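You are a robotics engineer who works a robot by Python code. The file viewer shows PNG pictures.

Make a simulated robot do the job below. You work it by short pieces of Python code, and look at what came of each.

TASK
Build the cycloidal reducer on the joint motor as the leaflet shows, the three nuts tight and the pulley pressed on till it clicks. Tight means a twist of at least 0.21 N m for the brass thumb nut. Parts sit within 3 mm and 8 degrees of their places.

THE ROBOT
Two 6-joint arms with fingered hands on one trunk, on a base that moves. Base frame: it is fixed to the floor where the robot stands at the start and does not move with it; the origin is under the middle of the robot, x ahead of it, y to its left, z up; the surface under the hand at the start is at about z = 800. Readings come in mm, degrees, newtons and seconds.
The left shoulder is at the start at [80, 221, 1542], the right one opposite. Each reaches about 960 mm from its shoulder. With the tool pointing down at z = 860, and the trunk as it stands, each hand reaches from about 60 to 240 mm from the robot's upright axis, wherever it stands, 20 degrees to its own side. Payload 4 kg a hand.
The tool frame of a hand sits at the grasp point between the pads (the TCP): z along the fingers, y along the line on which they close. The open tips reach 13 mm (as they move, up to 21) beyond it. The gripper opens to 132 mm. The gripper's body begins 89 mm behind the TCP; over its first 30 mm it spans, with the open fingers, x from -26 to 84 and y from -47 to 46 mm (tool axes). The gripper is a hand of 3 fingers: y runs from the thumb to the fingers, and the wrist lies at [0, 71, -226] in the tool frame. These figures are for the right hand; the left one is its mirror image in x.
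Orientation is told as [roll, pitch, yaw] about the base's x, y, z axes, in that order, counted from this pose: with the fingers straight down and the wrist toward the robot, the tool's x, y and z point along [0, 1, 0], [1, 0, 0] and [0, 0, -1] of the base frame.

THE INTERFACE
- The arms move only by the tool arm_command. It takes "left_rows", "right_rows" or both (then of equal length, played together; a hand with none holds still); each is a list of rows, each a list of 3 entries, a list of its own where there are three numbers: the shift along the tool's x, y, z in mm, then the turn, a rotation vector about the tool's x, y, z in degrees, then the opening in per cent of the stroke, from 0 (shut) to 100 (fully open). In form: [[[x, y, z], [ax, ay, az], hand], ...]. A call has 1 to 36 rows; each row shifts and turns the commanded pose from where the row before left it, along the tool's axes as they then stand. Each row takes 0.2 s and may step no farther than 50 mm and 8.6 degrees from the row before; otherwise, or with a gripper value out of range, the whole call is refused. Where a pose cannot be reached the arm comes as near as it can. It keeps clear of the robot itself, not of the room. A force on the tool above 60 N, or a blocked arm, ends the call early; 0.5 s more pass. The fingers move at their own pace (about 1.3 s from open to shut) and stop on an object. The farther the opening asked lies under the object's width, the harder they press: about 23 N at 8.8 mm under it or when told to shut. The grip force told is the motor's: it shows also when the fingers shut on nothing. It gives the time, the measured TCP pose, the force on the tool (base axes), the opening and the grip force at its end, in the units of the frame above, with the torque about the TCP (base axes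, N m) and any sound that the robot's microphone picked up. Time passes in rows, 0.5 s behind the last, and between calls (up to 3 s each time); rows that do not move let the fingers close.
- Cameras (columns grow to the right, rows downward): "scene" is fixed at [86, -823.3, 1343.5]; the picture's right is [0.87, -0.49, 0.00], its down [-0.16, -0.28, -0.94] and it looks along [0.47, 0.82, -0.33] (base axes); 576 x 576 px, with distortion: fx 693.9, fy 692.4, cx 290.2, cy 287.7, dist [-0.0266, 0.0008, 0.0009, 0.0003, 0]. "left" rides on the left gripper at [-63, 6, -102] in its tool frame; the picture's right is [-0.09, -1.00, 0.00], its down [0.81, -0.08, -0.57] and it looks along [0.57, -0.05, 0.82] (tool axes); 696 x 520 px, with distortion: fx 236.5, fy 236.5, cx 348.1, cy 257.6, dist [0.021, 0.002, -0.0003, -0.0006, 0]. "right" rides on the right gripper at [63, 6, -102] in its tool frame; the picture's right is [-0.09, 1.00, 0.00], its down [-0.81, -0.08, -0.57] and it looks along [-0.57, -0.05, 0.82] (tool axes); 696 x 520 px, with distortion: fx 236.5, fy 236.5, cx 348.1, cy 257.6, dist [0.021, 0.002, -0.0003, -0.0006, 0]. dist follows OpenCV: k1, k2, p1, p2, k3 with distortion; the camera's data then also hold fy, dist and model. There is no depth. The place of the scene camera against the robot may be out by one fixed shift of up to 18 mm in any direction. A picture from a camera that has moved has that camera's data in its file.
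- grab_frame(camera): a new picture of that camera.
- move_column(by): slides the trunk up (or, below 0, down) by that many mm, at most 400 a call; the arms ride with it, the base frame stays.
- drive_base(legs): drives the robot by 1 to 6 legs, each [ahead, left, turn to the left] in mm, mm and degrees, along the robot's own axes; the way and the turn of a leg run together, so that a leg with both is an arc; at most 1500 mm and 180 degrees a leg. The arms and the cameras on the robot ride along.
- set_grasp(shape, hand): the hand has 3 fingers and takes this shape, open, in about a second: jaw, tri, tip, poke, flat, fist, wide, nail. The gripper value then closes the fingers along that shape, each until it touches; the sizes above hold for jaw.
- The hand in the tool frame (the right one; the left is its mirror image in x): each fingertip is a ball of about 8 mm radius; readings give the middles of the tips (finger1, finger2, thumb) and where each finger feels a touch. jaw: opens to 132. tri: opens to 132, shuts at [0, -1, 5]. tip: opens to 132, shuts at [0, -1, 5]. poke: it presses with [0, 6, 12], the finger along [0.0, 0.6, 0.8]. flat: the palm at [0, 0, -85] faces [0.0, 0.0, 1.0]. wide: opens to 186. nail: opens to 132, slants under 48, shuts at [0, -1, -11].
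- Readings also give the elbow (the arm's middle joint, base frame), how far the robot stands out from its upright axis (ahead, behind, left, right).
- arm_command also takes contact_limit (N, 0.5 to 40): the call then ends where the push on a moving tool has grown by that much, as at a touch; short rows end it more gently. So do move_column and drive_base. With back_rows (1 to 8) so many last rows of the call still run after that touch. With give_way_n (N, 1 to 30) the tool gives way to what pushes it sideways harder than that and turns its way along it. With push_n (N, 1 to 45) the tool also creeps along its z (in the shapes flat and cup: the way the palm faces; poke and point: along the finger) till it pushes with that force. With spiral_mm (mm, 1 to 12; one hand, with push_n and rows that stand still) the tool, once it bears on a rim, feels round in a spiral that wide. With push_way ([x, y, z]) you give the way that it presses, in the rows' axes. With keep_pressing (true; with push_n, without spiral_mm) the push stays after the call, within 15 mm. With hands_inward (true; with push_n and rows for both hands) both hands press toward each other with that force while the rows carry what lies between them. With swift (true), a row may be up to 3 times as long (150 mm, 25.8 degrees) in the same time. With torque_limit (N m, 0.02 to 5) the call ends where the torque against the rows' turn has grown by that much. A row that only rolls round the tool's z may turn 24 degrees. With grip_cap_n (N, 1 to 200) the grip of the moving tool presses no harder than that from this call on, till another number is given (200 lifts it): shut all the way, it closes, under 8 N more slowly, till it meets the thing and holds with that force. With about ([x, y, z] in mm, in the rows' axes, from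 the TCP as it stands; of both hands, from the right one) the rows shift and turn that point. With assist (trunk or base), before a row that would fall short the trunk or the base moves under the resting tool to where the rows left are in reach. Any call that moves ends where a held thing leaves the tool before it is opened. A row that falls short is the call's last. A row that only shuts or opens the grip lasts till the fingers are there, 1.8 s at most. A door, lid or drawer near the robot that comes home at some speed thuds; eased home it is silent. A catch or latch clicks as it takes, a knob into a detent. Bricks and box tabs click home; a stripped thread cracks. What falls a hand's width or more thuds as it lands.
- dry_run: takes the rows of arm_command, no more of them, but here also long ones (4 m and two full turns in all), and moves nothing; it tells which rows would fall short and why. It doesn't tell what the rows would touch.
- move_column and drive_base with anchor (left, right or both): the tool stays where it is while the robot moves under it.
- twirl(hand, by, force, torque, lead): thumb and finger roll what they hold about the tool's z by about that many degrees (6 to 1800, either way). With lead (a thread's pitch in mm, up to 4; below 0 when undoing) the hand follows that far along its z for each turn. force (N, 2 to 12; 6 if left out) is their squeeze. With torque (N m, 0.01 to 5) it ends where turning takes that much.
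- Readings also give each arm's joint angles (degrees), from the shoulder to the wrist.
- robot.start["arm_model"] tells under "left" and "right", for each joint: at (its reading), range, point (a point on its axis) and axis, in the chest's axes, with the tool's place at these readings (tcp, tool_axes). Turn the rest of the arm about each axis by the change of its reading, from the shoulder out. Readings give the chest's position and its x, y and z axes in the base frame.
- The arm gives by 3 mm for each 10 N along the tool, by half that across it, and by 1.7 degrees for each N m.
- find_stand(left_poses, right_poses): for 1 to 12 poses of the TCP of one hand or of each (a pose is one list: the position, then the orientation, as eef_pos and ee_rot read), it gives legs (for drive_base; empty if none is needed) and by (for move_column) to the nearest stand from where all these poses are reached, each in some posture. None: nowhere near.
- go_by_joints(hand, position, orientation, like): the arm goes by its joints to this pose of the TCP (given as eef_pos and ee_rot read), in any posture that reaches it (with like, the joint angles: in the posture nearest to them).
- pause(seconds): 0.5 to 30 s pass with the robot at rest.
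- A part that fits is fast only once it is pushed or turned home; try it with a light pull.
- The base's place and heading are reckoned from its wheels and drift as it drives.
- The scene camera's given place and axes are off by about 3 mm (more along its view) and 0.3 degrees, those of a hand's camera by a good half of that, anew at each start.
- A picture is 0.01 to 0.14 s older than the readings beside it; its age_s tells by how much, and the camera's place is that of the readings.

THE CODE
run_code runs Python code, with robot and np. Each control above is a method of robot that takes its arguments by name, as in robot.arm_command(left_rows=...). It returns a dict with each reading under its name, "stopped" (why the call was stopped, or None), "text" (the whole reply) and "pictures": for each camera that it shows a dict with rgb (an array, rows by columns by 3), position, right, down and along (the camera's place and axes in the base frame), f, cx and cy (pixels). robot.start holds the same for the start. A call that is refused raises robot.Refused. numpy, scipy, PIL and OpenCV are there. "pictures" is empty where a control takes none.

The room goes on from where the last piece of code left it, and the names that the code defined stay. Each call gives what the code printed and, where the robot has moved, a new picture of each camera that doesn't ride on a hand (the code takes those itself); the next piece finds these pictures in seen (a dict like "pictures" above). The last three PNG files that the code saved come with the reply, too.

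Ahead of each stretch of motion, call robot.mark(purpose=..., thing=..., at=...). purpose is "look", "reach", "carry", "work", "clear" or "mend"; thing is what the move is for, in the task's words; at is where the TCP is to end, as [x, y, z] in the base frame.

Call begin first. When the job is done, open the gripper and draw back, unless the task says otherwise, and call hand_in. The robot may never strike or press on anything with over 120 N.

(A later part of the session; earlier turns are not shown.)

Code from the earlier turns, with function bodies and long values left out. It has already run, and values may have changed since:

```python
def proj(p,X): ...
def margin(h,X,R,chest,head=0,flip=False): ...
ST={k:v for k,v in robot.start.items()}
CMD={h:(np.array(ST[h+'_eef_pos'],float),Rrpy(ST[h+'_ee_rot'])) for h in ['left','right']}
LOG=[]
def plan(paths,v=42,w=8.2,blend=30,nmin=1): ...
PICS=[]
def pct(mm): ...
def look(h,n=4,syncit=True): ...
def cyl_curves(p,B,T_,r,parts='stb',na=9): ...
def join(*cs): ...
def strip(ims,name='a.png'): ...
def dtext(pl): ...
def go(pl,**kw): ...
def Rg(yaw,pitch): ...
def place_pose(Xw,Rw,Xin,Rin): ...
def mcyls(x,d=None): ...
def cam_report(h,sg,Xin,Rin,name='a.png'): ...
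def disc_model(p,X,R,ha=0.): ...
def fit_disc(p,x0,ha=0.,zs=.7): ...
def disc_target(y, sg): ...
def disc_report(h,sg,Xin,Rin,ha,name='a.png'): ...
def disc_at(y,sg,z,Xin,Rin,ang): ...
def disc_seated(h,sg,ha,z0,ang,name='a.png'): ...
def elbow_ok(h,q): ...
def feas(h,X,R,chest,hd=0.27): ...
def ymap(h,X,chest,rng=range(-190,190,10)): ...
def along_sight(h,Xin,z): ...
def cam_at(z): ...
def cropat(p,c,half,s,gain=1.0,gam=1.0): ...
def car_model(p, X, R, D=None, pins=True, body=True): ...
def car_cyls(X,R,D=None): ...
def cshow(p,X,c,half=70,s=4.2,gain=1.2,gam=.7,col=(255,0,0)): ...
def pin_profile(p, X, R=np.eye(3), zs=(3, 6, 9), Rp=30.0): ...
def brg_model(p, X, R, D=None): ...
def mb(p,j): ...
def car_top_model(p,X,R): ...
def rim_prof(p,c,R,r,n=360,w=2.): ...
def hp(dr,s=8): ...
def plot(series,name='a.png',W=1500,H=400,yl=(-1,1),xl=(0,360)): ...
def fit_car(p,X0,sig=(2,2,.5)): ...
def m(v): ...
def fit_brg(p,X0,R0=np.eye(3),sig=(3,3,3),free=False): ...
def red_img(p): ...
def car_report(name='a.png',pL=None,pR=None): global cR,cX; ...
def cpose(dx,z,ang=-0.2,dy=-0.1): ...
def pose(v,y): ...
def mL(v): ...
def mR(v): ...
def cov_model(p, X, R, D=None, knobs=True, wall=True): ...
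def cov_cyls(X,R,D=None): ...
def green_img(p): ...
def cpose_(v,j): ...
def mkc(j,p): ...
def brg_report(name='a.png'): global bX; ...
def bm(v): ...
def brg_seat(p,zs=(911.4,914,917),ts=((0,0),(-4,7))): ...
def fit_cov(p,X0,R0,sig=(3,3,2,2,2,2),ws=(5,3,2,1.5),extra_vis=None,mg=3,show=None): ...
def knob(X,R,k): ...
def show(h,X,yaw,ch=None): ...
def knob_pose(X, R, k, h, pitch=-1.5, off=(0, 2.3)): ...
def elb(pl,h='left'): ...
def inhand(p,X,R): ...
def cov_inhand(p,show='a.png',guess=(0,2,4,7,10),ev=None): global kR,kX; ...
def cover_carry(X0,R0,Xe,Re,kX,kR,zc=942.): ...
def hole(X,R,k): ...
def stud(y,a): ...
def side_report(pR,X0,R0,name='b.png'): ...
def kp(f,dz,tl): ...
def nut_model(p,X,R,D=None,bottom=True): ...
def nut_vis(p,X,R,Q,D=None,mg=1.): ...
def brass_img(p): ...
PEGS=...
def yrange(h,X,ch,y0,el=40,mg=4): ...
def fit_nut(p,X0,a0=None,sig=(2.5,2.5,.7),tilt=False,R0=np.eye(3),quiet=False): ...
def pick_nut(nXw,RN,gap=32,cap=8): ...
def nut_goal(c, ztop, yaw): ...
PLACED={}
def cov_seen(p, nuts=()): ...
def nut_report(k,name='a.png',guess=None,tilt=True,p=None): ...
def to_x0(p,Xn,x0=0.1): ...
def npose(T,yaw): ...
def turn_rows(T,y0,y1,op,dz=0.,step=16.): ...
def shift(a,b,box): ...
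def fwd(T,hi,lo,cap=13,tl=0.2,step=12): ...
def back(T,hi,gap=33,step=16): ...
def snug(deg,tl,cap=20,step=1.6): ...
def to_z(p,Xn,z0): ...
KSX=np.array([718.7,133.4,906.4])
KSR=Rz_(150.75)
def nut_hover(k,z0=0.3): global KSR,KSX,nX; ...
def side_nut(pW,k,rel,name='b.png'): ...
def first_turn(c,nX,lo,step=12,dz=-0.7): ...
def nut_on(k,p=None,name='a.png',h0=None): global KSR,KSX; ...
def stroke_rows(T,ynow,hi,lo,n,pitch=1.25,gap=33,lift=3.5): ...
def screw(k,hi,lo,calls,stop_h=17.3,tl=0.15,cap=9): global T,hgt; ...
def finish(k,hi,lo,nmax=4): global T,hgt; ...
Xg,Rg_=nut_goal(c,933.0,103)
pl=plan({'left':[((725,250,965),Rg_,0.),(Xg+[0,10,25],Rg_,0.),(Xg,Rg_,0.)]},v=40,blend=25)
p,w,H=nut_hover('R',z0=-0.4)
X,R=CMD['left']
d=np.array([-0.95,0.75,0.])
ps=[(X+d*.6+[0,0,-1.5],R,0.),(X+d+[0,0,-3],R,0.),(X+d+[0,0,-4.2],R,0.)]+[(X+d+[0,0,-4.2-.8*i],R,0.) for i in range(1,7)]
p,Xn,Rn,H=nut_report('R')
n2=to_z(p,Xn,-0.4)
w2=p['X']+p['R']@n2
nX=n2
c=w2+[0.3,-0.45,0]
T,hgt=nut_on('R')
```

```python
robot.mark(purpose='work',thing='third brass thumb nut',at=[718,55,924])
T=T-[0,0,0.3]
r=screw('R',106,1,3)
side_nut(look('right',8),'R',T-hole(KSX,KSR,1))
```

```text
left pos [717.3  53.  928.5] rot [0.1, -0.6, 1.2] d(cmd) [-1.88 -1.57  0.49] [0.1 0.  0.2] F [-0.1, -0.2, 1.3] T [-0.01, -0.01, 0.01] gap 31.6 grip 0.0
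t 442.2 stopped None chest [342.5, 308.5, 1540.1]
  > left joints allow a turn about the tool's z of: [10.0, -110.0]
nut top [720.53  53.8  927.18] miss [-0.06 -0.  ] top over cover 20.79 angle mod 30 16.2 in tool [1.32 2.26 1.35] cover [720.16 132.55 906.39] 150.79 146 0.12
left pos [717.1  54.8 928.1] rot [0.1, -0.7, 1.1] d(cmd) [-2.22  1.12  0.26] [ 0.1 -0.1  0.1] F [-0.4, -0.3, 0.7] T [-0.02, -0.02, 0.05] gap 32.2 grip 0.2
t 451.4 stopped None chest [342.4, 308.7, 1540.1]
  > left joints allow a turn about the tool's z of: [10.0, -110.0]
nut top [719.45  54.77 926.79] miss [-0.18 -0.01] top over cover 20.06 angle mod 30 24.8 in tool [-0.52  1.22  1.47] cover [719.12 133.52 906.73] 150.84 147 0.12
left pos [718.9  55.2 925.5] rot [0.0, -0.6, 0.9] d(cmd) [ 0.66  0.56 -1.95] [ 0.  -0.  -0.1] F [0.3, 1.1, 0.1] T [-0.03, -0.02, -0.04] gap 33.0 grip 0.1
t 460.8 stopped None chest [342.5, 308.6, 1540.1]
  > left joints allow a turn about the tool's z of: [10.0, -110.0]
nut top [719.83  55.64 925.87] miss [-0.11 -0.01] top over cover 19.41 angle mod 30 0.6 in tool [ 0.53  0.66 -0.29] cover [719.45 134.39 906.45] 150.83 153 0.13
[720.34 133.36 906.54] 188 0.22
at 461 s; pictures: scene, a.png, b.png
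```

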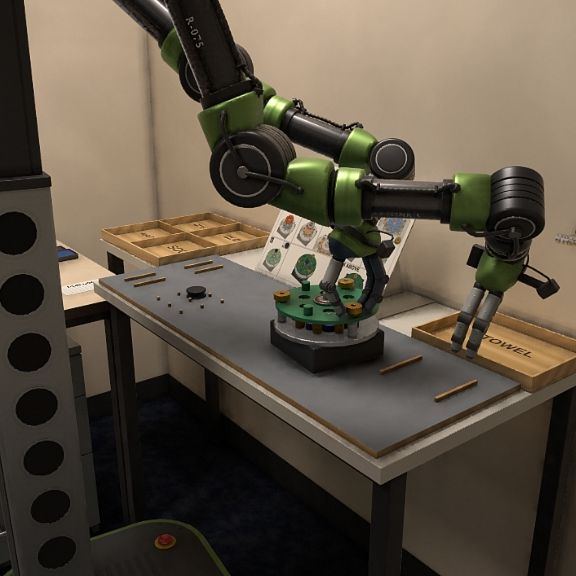

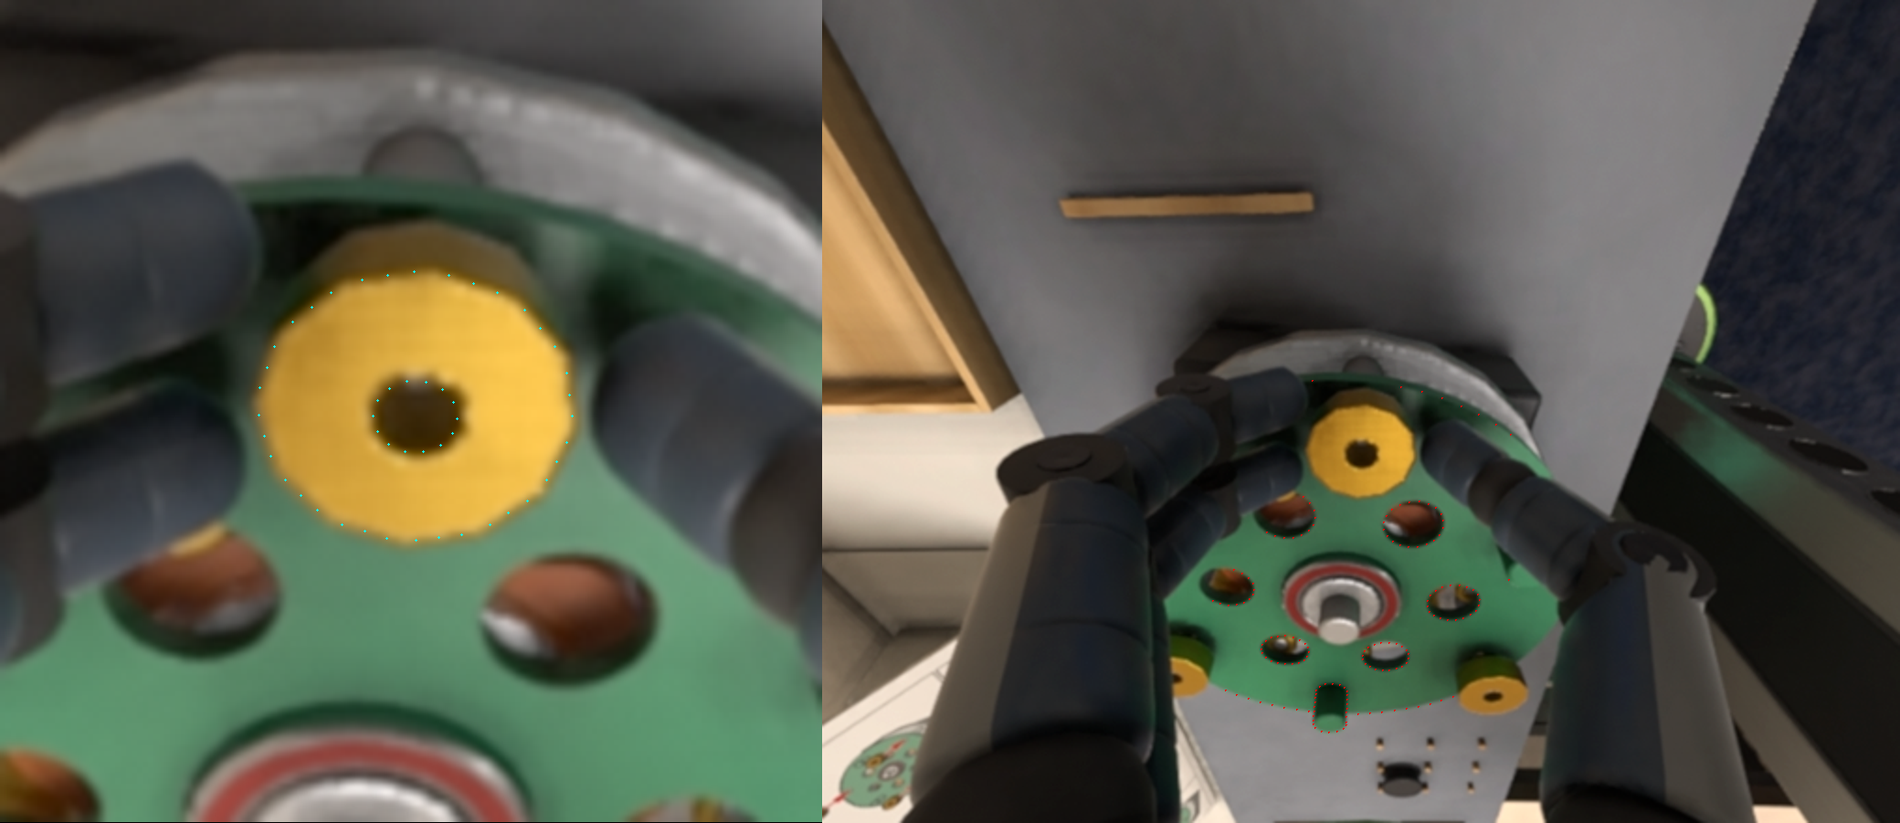

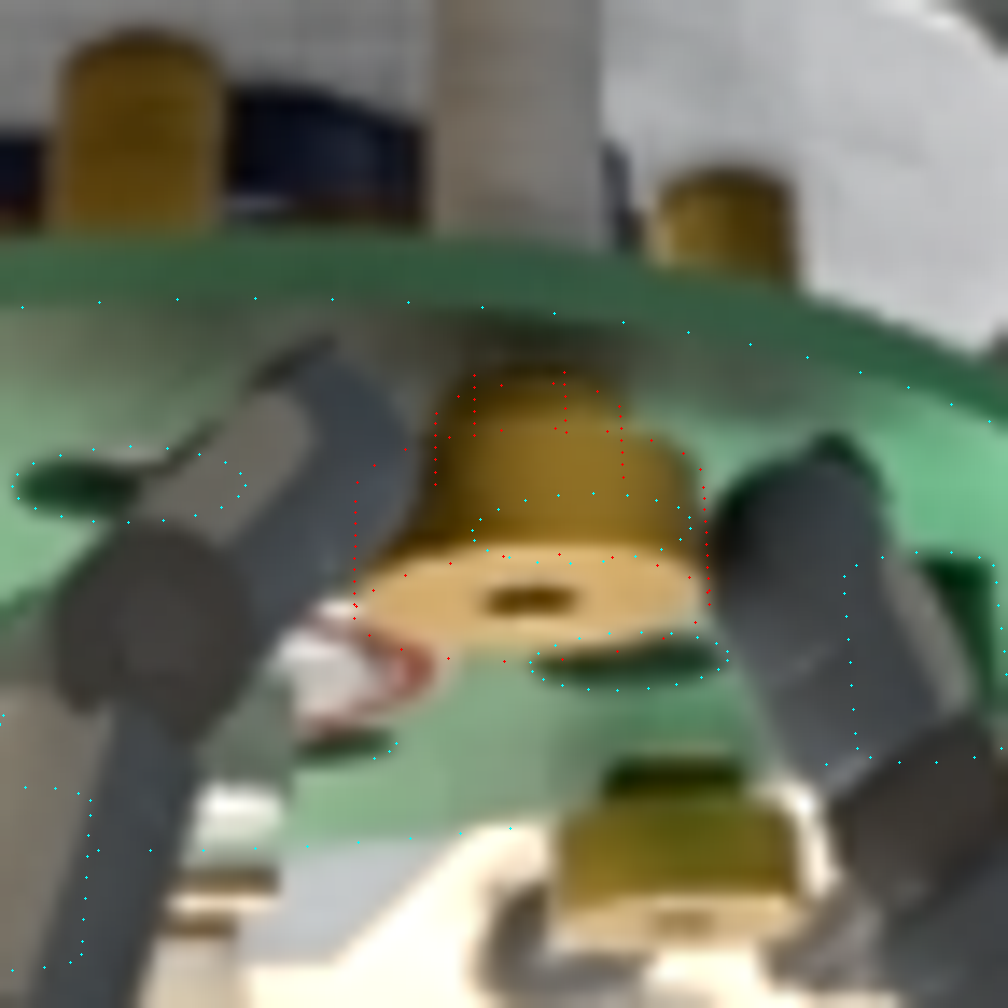

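```python
r=screw('R',106,1,3,stop_h=17.7)
side_nut(look('right',8),'R',T-hole(KSX,KSR,1))
```

```text
left pos [717.1  54.7 926.1] rot [0.0, -0.7, 1.0] d(cmd) [-1.52 -0.82 -0.43] [ 0.  -0.1  0. ] F [-0.4, 0.0, -0.6] T [-0.02, -0.01, 0.04] gap 32.2 grip 0.1
t 470.1 stopped None chest [342.5, 308.7, 1540.1]
  > left joints allow a turn about the tool's z of: [10.0, -110.0]
nut top [719.04  54.21 924.98] miss [-0.15 -0.01] top over cover 18.85 angle mod 30 13.7 in tool [-0.93  1.47  1.14] cover [718.66 132.96 906.13] 150.86 145 0.13
left pos [717.4  54.8 925.8] rot [0.1, -0.7, 1.0] d(cmd) [-0.43  0.72  0.17] [ 0.1 -0.1  0. ] F [-0.1, 0.3, -0.7] T [0.03, 0.0, 0.0] gap 31.9 grip 0.1
t 479.6 stopped None chest [342.5, 308.7, 1540.1]
  > left joints allow a turn about the tool's z of: [10.0, -110.0]
nut top [719.45  55.8  925.03] miss [-0.07 -0.01] top over cover 18.11 angle mod 30 24.6 in tool [0.29 1.45 1.11] cover [719.02 134.55 906.91] 150.84 150 0.13
left pos [718.1  54.8 924.2] rot [0.0, -0.1, 1.2] d(cmd) [-0.14 -0.88 -1.49] [-0.01  0.5   0.2 ] F [-0.1, 0.6, -0.6] T [-0.02, 0.01, 0.01] gap 32.1 grip 0.0
t 488.5 stopped None chest [342.6, 308.6, 1540.1]
  > left joints allow a turn about the tool's z of: [10.0, -110.0]
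nut top [719.88  55.86 923.8 ] miss [-0.05 -0.  ] top over cover 17.4 angle mod 30 13.6 in tool [0.73 1.58 0.09] cover [719.5  134.61 906.4 ] 150.78 156 0.13
[720.33 133.53 906.48] 185 0.19
at 489 s; pictures: scene, a.png, b.png
```

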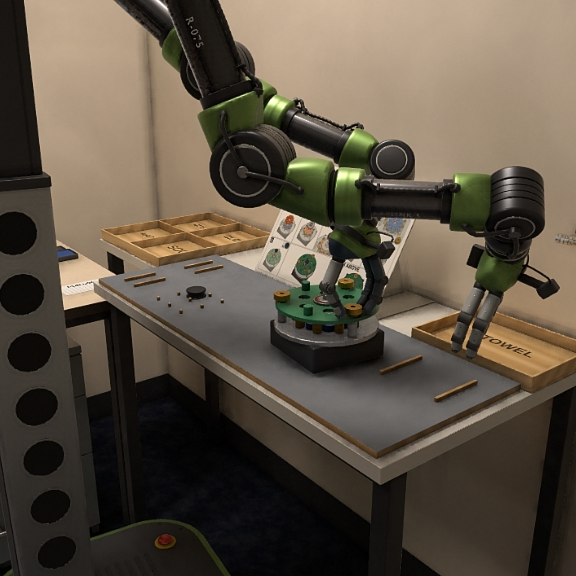

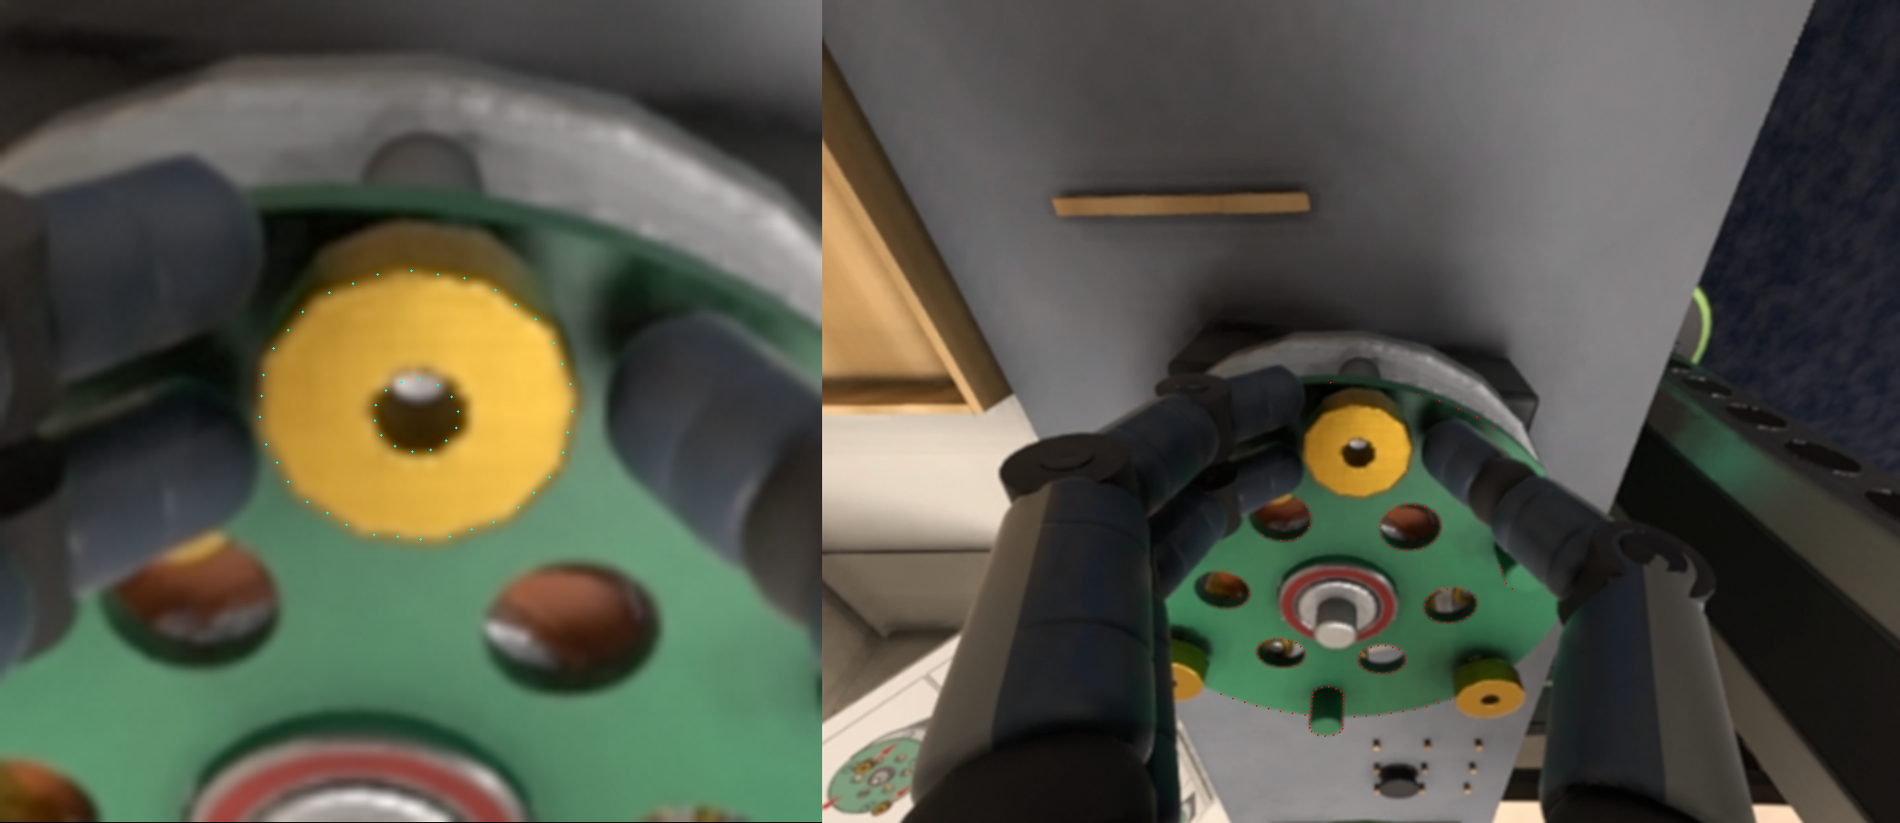

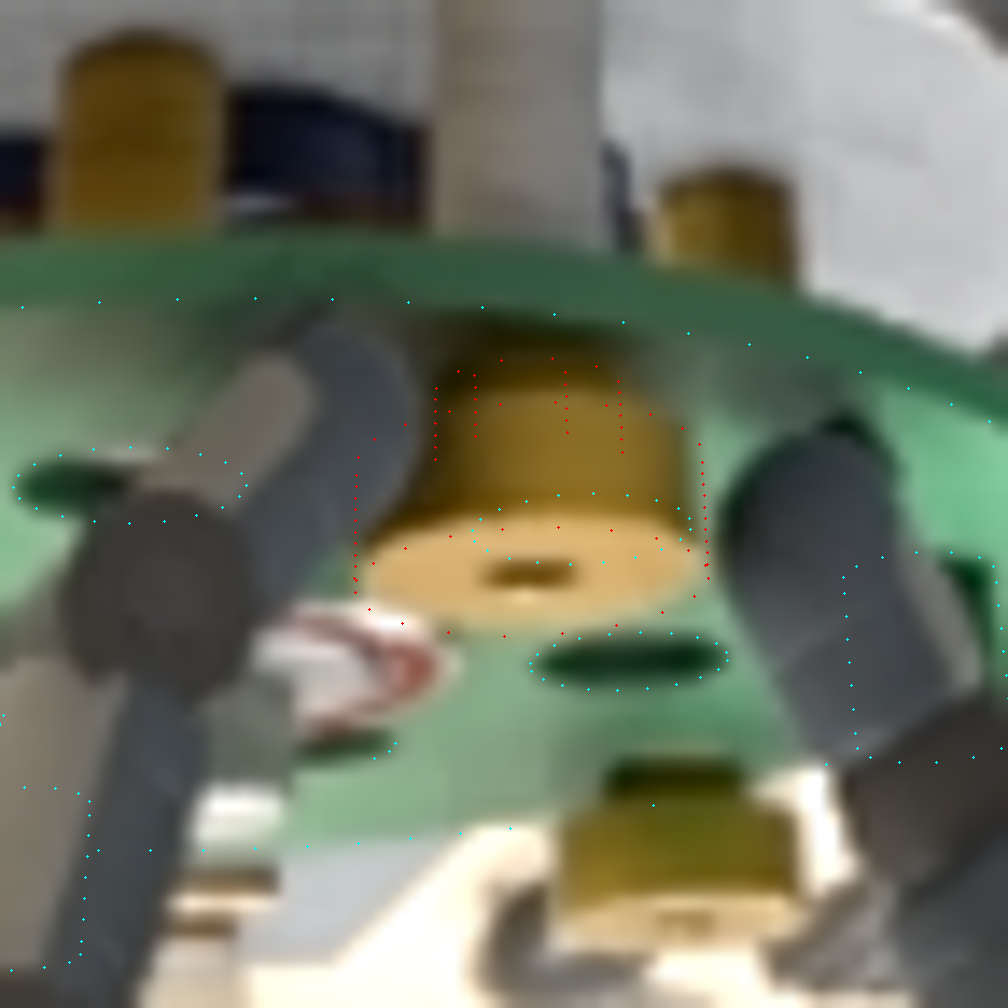

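```python
r=finish('R',106,16,nmax=3)
```

```text
left pos [718.5  55.3 924.4] rot [-0.5, -0.9, 15.7] d(cmd) [-0.24 -0.13 -0.48] [-0.4  -0.43 -0.31] F [2.1, 0.9, 1.6] T [-0.02, -0.07, 0.02] gap 21.5 grip 13.9
t 493.3 stopped None chest [344.8, 307.2, 1540.4]
  > left joints allow a turn about the tool's z of: [20.0, -100.0]
nut top [719.3   54.79 922.93] miss [0.04 0.01] top over cover 17.34 angle mod 30 22.5 in tool [-0.64 -0.12  1.79] cover [719.08 133.53 905.6 ] 150.61 136 0.14
left pos [716.5  55.2 925.3] rot [0.1, -0.8, 16.1] d(cmd) [-1.66  0.84  1.29] [ 0.15 -0.16  0.1 ] F [0.4, 2.2, 0.6] T [0.05, -0.04, 0.0] gap 20.8 grip 14.1
t 498.9 stopped None chest [342.5, 308.4, 1540.7]
  > left joints allow a turn about the tool's z of: [20.0, -100.0]
nut top [719.48  55.5  923.1 ] miss [0.2  0.07] top over cover 16.95 angle mod 30 27.6 in tool [-0.57  1.89  1.93] cover [719.09 134.18 906.15] 150.61 139 0.16
left pos [716.9  53.7 924.9] rot [0.1, -0.7, 45.0] d(cmd) [0. 0. 0.] [0. 0. 0.] F [-1.0, 2.3, 0.0] T [0.01, -0.02, 0.01] gap 20.8 grip 14.2
t 504.1 stopped stopped in row 17 (left hand): the torque grew by the amount asked; the commanded pose is now the measured one chest [341.1, 308.3, 1540.9]
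  > left joints allow a turn about the tool's z of: [50.0, -70.0]
  > stopped in row 17 (left hand): the torque grew by the amount asked; the commanded pose is now the measured one
nut top [719.64  54.95 923.18] miss [0.25 0.28] top over cover 16.54 angle mod 30 8.8 in tool [-0.92  1.8   1.6 ] cover [718.86 133.41 906.64] 150.86 116 0.22
[[-8.1, 14.7, 4.8], [8.4, 12.8, 4.5], [0.2, -11.1, 2.7]] [[-11.3, 18.3, 4.7], [11.8, 15.5, 5.4], [0.1, -18.0, 4.2]]
at 504 s; pictures: scene, a.png
```

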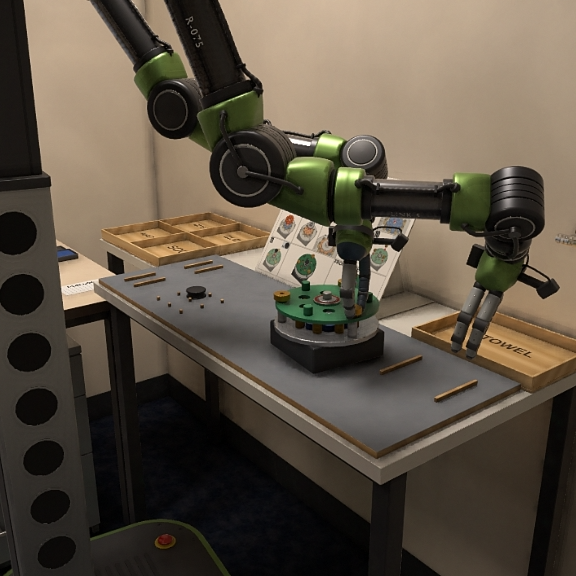

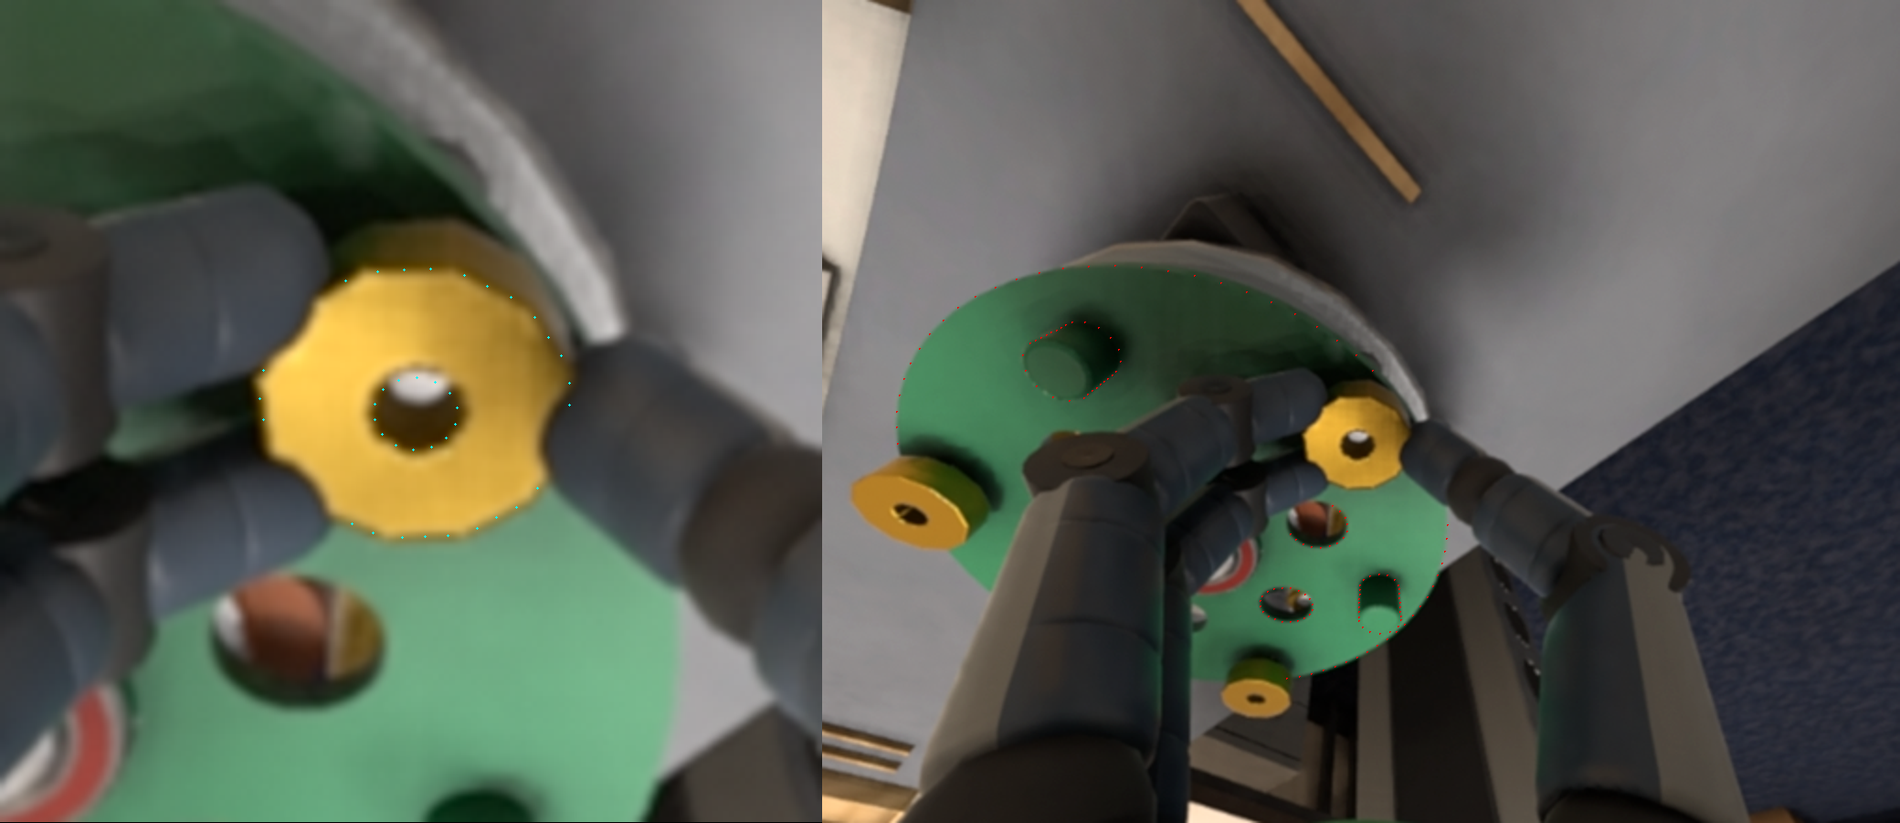

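```python
r=snug(40,0.22,step=2.2)
print(ST['left_wrist_torque'],ST['left_touch'])
T,hgt=nut_on('R',h0=16.3)
```

```text
left pos [716.5  53.7 924.7] rot [0.4, -1.0, 39.5] d(cmd) [0. 0. 0.] [0. 0. 0.] F [-1.5, 3.4, 0.5] T [-0.01, -0.05, 0.14] gap 20.9 grip 20.2
t 505.6 stopped stopped in row 5 (left hand): the torque grew by the amount asked; the commanded pose is now the measured one chest [341.3, 308.1, 1540.9]
  > left joints allow a turn about the tool's z of: [40.0, -70.0]
  > stopped in row 5 (left hand): the torque grew by the amount asked; the commanded pose is now the measured one
[-0.01, -0.05, 0.14] [[-8.1, 15.0, 4.5], [8.0, 13.3, 5.6], [-0.1, -12.4, 2.6]]
nut top [719.74  54.6  923.44] miss [0.13 0.11] top over cover 16.63 angle mod 30 5.5 in tool [-1.1   2.15  1.31] cover [719.14 133.22 906.81] 150.82 120 0.23
at 506 s; pictures: scene, a.png
```

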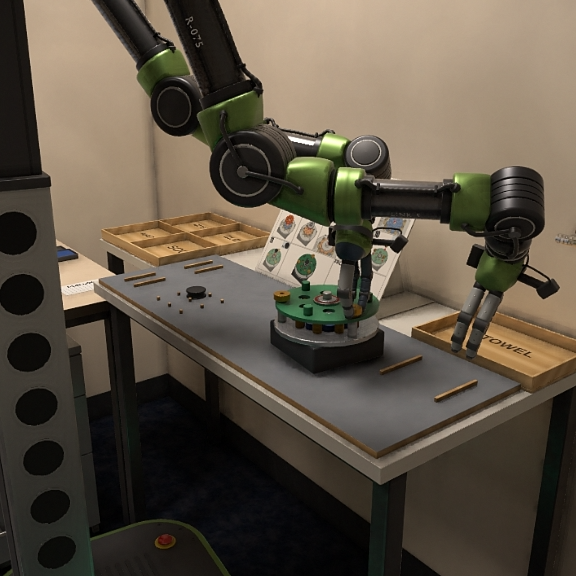

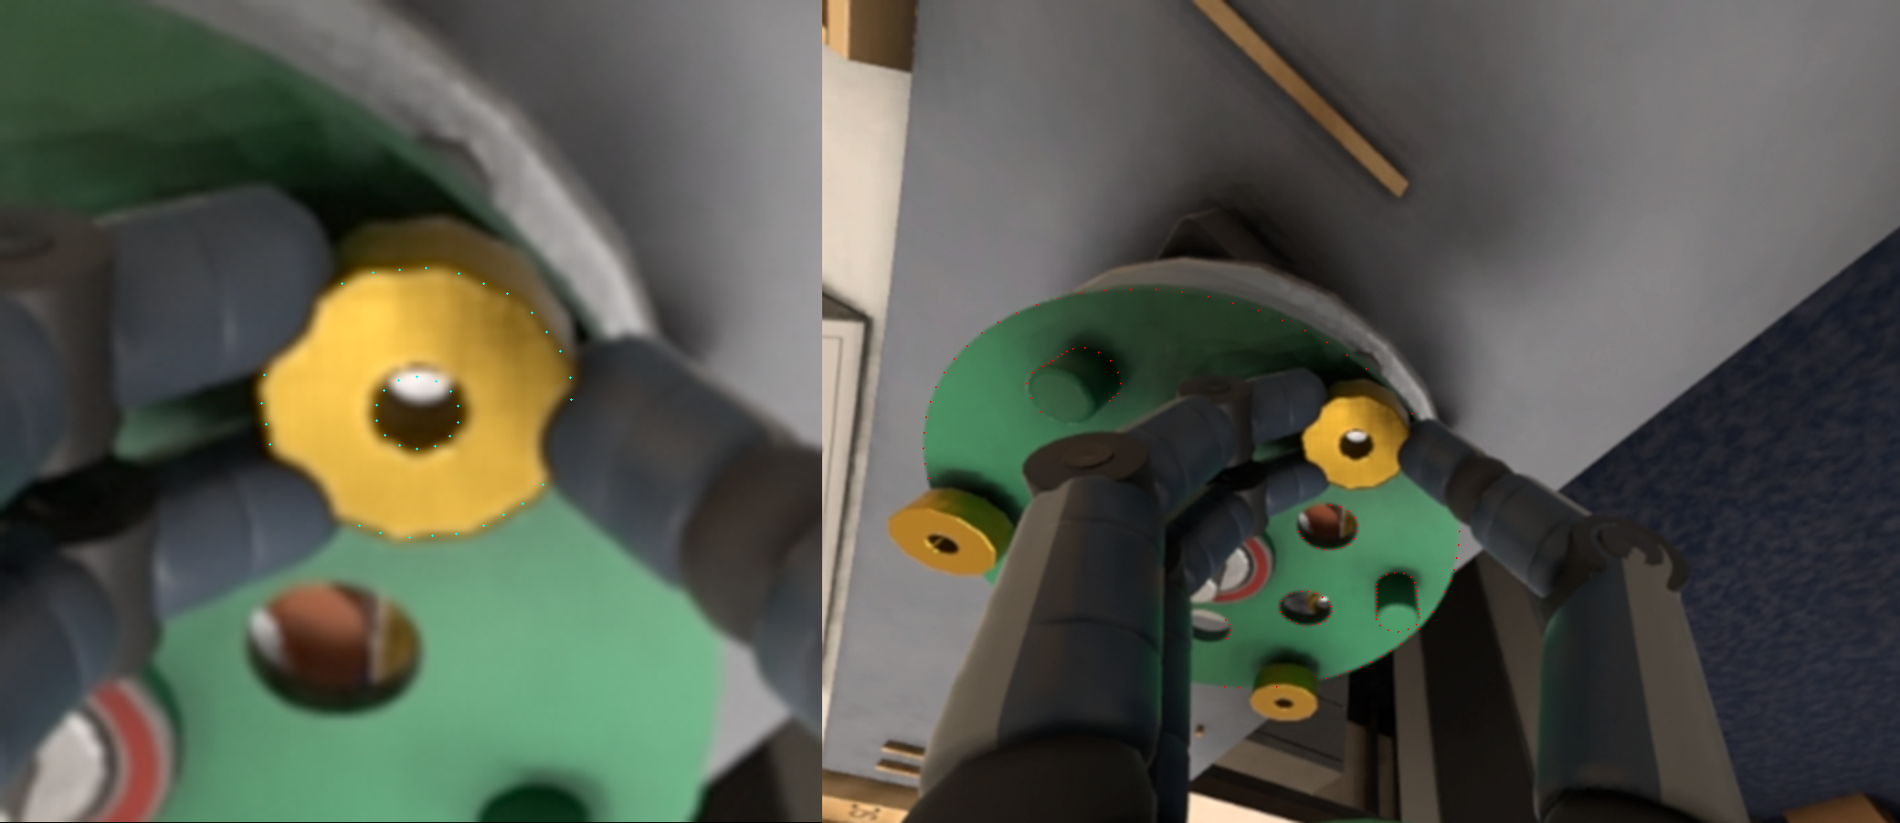

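```python
for l in LOG:
    if 'left_wrist_torque' in l and abs(l['left_wrist_torque'][2])>0.1: print(l['time_s'],l['left_ee_rot'],l['left_wrist_torque'],l['left_gripper_force'],(l['stopped'] or '')[:20])
r=snug(10,0.25,step=1.7)
print(ST['left_wrist_torque'],ST['left_touch'])
T,hgt=nut_on('R',h0=16.3)
```

```text
311.5 [1.8, -1.3, 52.8] [0.08, -0.07, -0.17] 5.8 stopped in row 5 (le
317.6 [-0.1, -0.1, -5.9] [0.02, 0.0, 0.22] 12.6 
319.1 [0.1, -0.1, -13.5] [0.02, 0.03, 0.31] 19.8 
410.0 [-0.2, -0.6, 19.1] [0.02, -0.03, 0.28] 20.0 
505.6 [0.4, -1.0, 39.5] [-0.01, -0.05, 0.14] 20.2 stopped in row 5 (le
left pos [715.7  56.  923.9] rot [0.4, -1.0, 29.5] d(cmd) [-1.53  1.77 -0.82] [ 0.1  -0.05  0.06] F [-1.7, 1.7, 1.0] T [0.02, -0.03, 0.32] gap 20.9 grip 20.0
t 507.4 stopped None chest [341.2, 307.9, 1540.9]
  > left joints allow a turn about the tool's z of: [30.0, -80.0]
[0.02, -0.03, 0.32] [[-7.7, 16.2, 5.5], [8.4, 12.1, 5.8], [0.8, -12.6, 2.6]]
nut top [720.02  55.09 922.73] miss [0.11 0.06] top over cover 16.91 angle mod 30 29.3 in tool [-2.    2.45  0.9 ] cover [719.45 133.76 905.82] 150.82 128 0.19
at 507 s; pictures: scene, a.png
```

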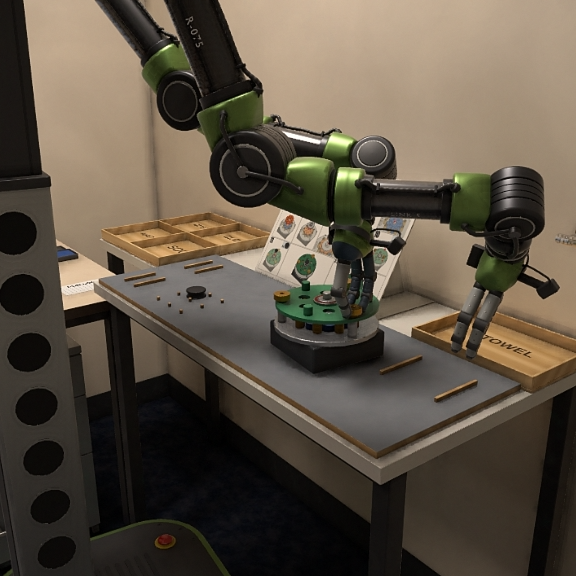

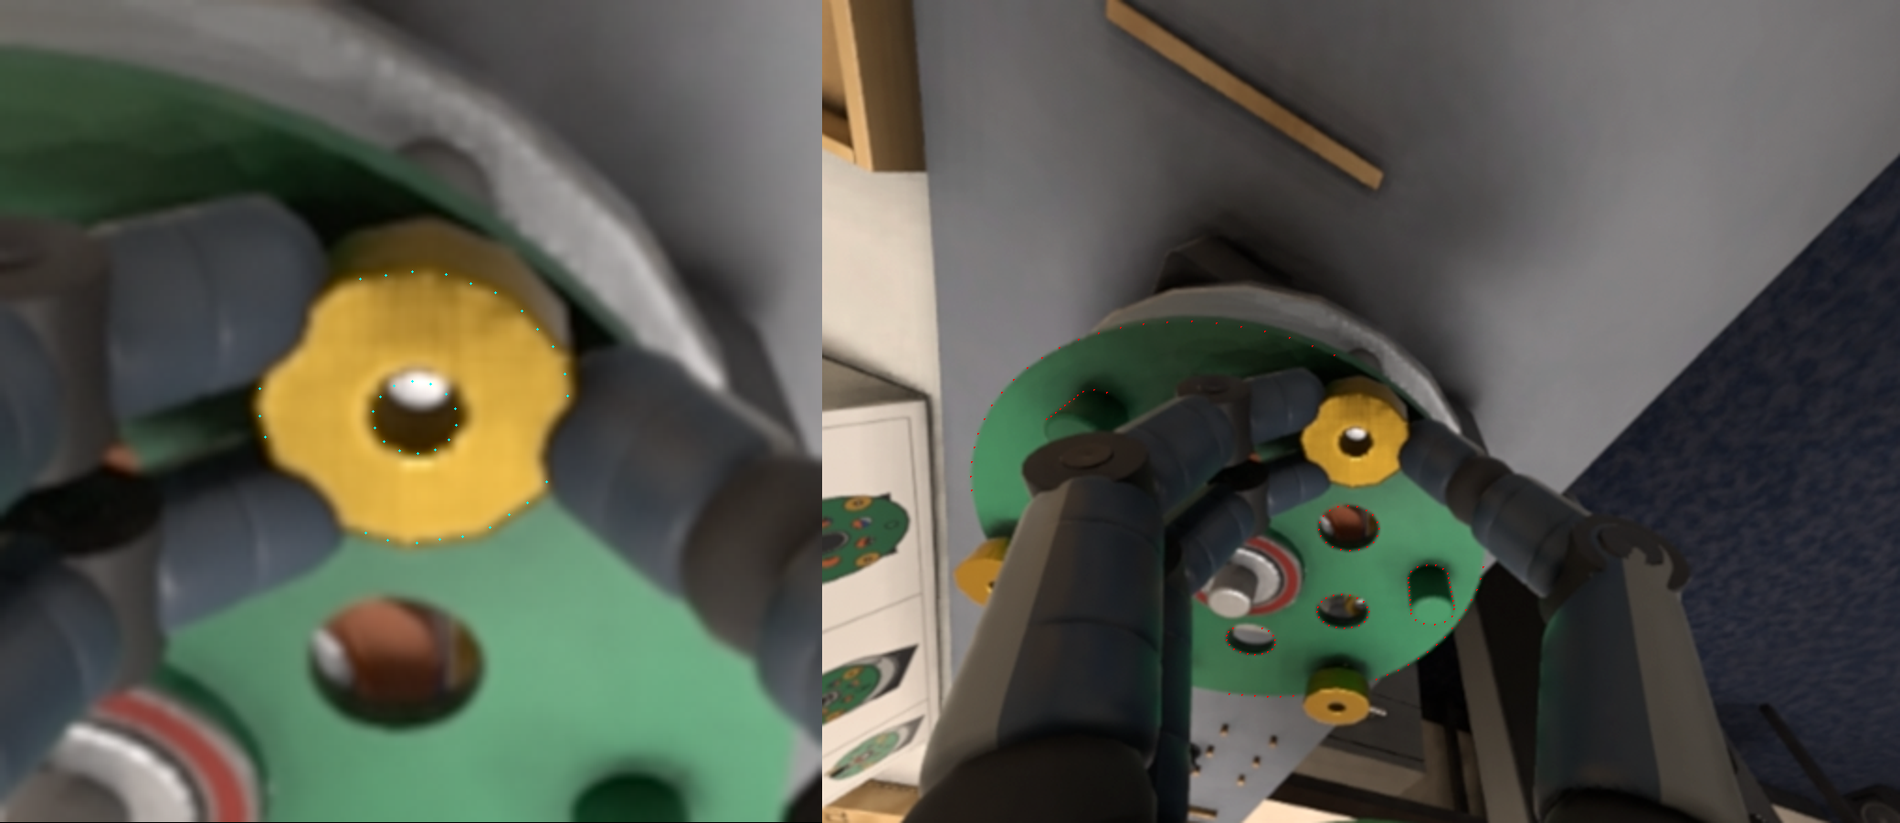

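```python
PLACED['R']=T.copy()
print(PEGS)
ch=np.array(ST['chest position'])
for d in [(0,0,0),(0,0,-50),(0,0,40),(0,40,0),(0,80,0),(-40,0,0)]:
    print(d,yrange('left',[626,520,827],ch+d,60),yrange('left',[719.3,133.7,930],ch+d,60))
for y in range(-10,131,10):
    m,q=margin('left',np.array([626,520,827.]),Rg(y,-1),ch,.3)
    X,R=CMD['left']
    pl=plan({'left':[(X+[0,0,40],R,pct(33)),((660,400,960),Rg((y+30)/2,-1),pct(50)),((626,520,880),Rg(y,-1),pct(50)),((626,520,827),Rg(y,-1),pct(50))]})
    print(y,round(m),None if q is None else (q.round(0),round(elbow_ok('left',q))),dtext(pl)[:200])
```

```text
[[641.  552.5]
 [647.5 503. ]
 [653.7 454. ]
 [591.  546. ]
 [597.7 496.6]
 [604.  447. ]
 [542.  540. ]
 [548.3 490.3]
 [554.6 441. ]]
(0, 0, 0) [40, 80] [5, 115]
(0, 0, -50) [60, 70] [20, 115]
(0, 0, 40) [-175, 95] [-220, 115]
(0, 40, 0) [30, 160] [-20, 115]
(0, 80, 0) [20, 150] [-5, 110]
(-40, 0, 0) [40, 120] [-5, 120]
-10 -1 (array([  -4.,  -13.,   90.,   -4., -116.,   -6.]), 83) left hand would fall short: row 7, 8, 9, 10, 11, 12 (row 7: joint 5 at its end (1 is at the shoulder); short by 38.0 mm and 2.0 degrees; no clear posture reaches the last pose from here; it does with 
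0 -1 (array([  -2.,  -13.,   90.,    1., -116.,    2.]), 82) left hand would fall short: row 7, 8, 9, 10, 11, 12 (row 7: joint 5 at its end (1 is at the shoulder); short by 22.0 mm and 1.0 degrees; no clear posture reaches the last pose from here; it does with 
10 -1 (array([   0.,  -13.,   90.,    7., -116.,   10.]), 79) left hand would fall short: row 7, 8, 9, 10, 11 (row 7: joint 5 at its end (1 is at the shoulder); short by 10.0 mm and 0.0 degrees; another posture of the arm reaches the last pose; with assist the r
20 1 (array([   3.,  -14.,   90.,   12., -114.,   18.]), 76) left hand would fall short: row 8, 9, 10, 11 (row 8: joint 5 at its end (1 is at the shoulder); short by 30.0 mm and 1.0 degrees; another posture of the arm reaches the last pose; with assist the robo
30 3 (array([   5.,  -14.,   91.,   17., -112.,   26.]), 72) left hand would fall short: row 8, 9, 10 (row 8: joint 5 at its end (1 is at the shoulder); short by 7.0 mm and 0.0 degrees; another posture of the arm reaches the last pose; with assist the robot loo
40 5 (array([   7.,  -15.,   91.,   21., -110.,   34.]), 67) left hand would fall short: row 9, 10 (row 9: joint 5 at its end (1 is at the shoulder); short by 20.0 mm and 0.0 degrees; another posture of the arm reaches the last pose; with assist the robot looks
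50 8 (array([   9.,  -16.,   92.,   25., -107.,   41.]), 62) left hand would fall short: row 10 (row 10: joint 5 at its end (1 is at the shoulder); short by 28.0 mm and 1.0 degrees; another posture of the arm reaches the last pose; with assist the robot looks f
60 12 (array([  11.,  -17.,   93.,   29., -103.,   48.]), 55) every row is in reach
70 17 (array([ 13., -18.,  94.,  32., -98.,  55.]), 48) every row is in reach
80 22 (array([ 14., -20.,  95.,  35., -93.,  62.]), 41) every row is in reach
90 27 (array([ 15., -22.,  96.,  37., -88.,  69.]), 35) every row is in reach
100 33 (array([ 16., -23.,  97.,  39., -82.,  76.]), 29) every row is in reach
110 40 (array([ 16., -25.,  99.,  40., -75.,  83.]), 25) every row is in reach
120 40 (array([ 15., -26., 100.,  41., -68.,  90.]), 18) every row is in reach
130 38 (array([ 14., -28., 100.,  41., -61.,  99.]), 19) every row is in reach
at 507 s; pictures: scene
```

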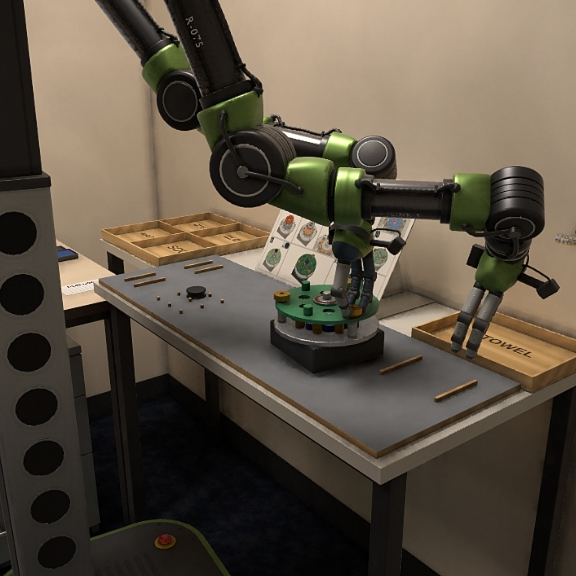

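```python
cand=[]
for i,q in enumerate(PICS):
    P=np.array([625,521,827.]); d=P-q['position']
    if d@q['along']<=0: continue
    uv=proj(q,P[None])[0] if np.ndim(proj(q,P[None]))==2 else proj(q,P)
    if 20<uv[0]<676 and 20<uv[1]<430: cand.append((round(np.linalg.norm(d)),i,q['h'],q['t'],uv.round(0)))
cand.sort(key=lambda c:c[0]); print(cand[:14])
ims=[]
for c_ in cand[:4]:
    q=PICS[c_[1]]; ims.append(cshow(q,[],np.array([625,521,820.]),40,8,1.6,.7))
strip(ims[:3],'a.png')
```

```text
[(141, 126, 'left', 233.0, array([196., 234.])), (159, 124, 'left', 230.3, array([214., 214.])), (178, 60, 'left', 96.3, array([341., 342.])), (178, 61, 'left', 98.4, array([341., 343.])), (183, 31, 'left', 49.8, array([398.,  94.])), (183, 32, 'left', 49.8, array([398.,  94.])), (189, 59, 'left', 94.1, array([335., 323.])), (191, 51, 'left', 72.7, array([671., 178.])), (191, 52, 'left', 72.7, array([671., 178.])), (199, 62, 'left', 99.8, array([326., 314.])), (209, 49, 'left', 70.4, array([609., 167.])), (215, 116, 'left', 213.7, array([290., 365.])), (215, 117, 'left', 216.2, array([288., 369.])), (218, 113, 'left', 209.1, array([496., 255.]))]
at 507 s; pictures: a.png
```

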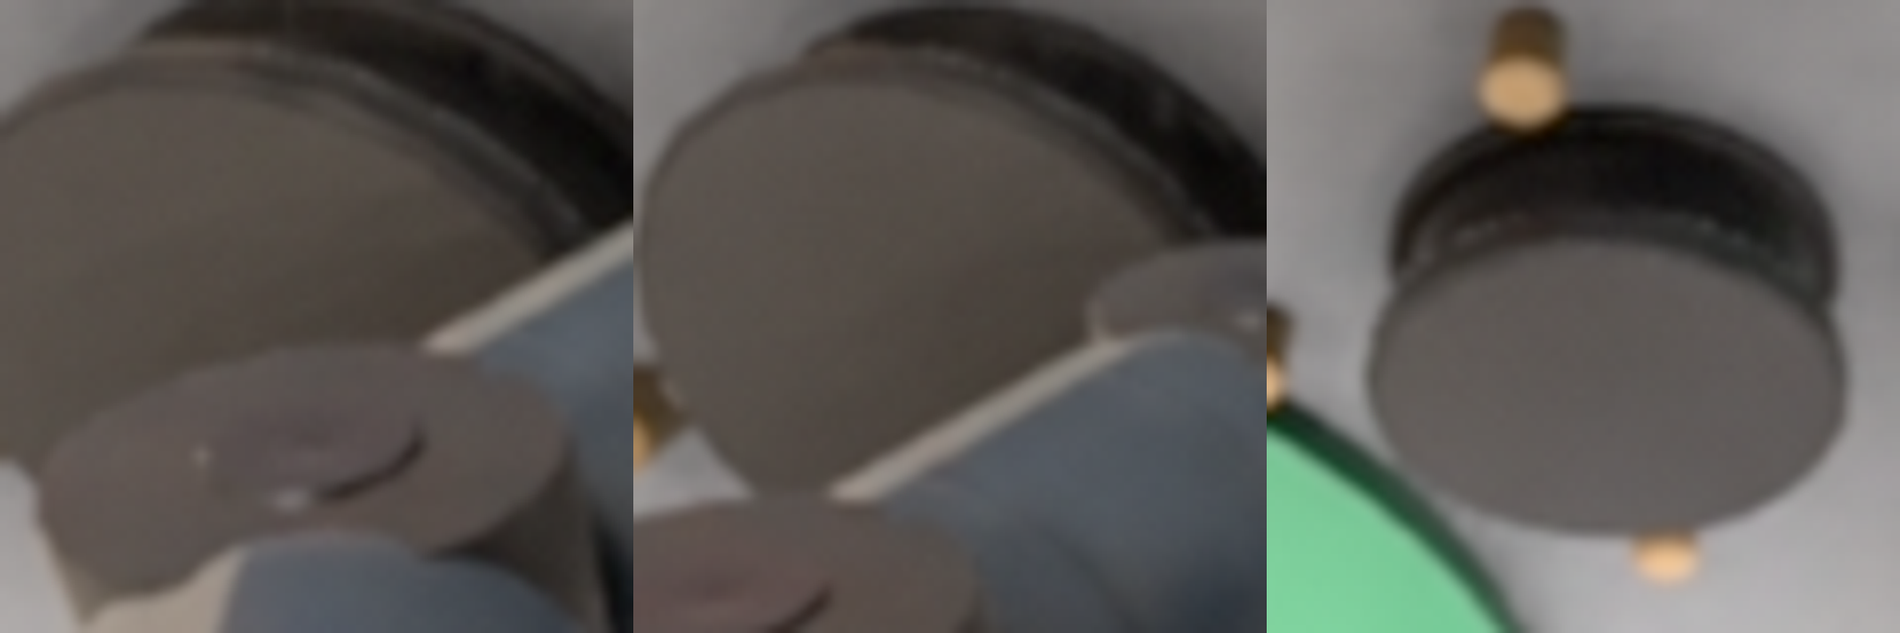

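```python
def lum_img(p,g=.5):
    q=dict(p); a=np.asarray(p['rgb'],float); l=255*(a.mean(2)/255)**g; q['rgb']=np.repeat(l[:,:,None],3,2)
    for k in list(q):
        if k.startswith('_') or k in ('grad','gray'): q.pop(k)
    return q
ims=[]
for i in (60,31,116,113,49,51):
    q=PICS[i]; C=np.array([623,521,827.])
    c=join(cyl_curves(q,C-[0,0,15.6],C,21,'tbn',12),*[cyl_curves(q,np.r_[g,811.4],np.r_[g,819],3,'st',4) for g in PEGS[[0,1,3,4]]])
    ims.append(cshow(q,[(c[0],(255,0,0))],np.array([623,521,820.]),60,5,1.6,.7))
strip(ims[:3],'a.png'); strip(ims[3:],'b.png')
```

```text
at 507 s; pictures: a.png, b.png
```

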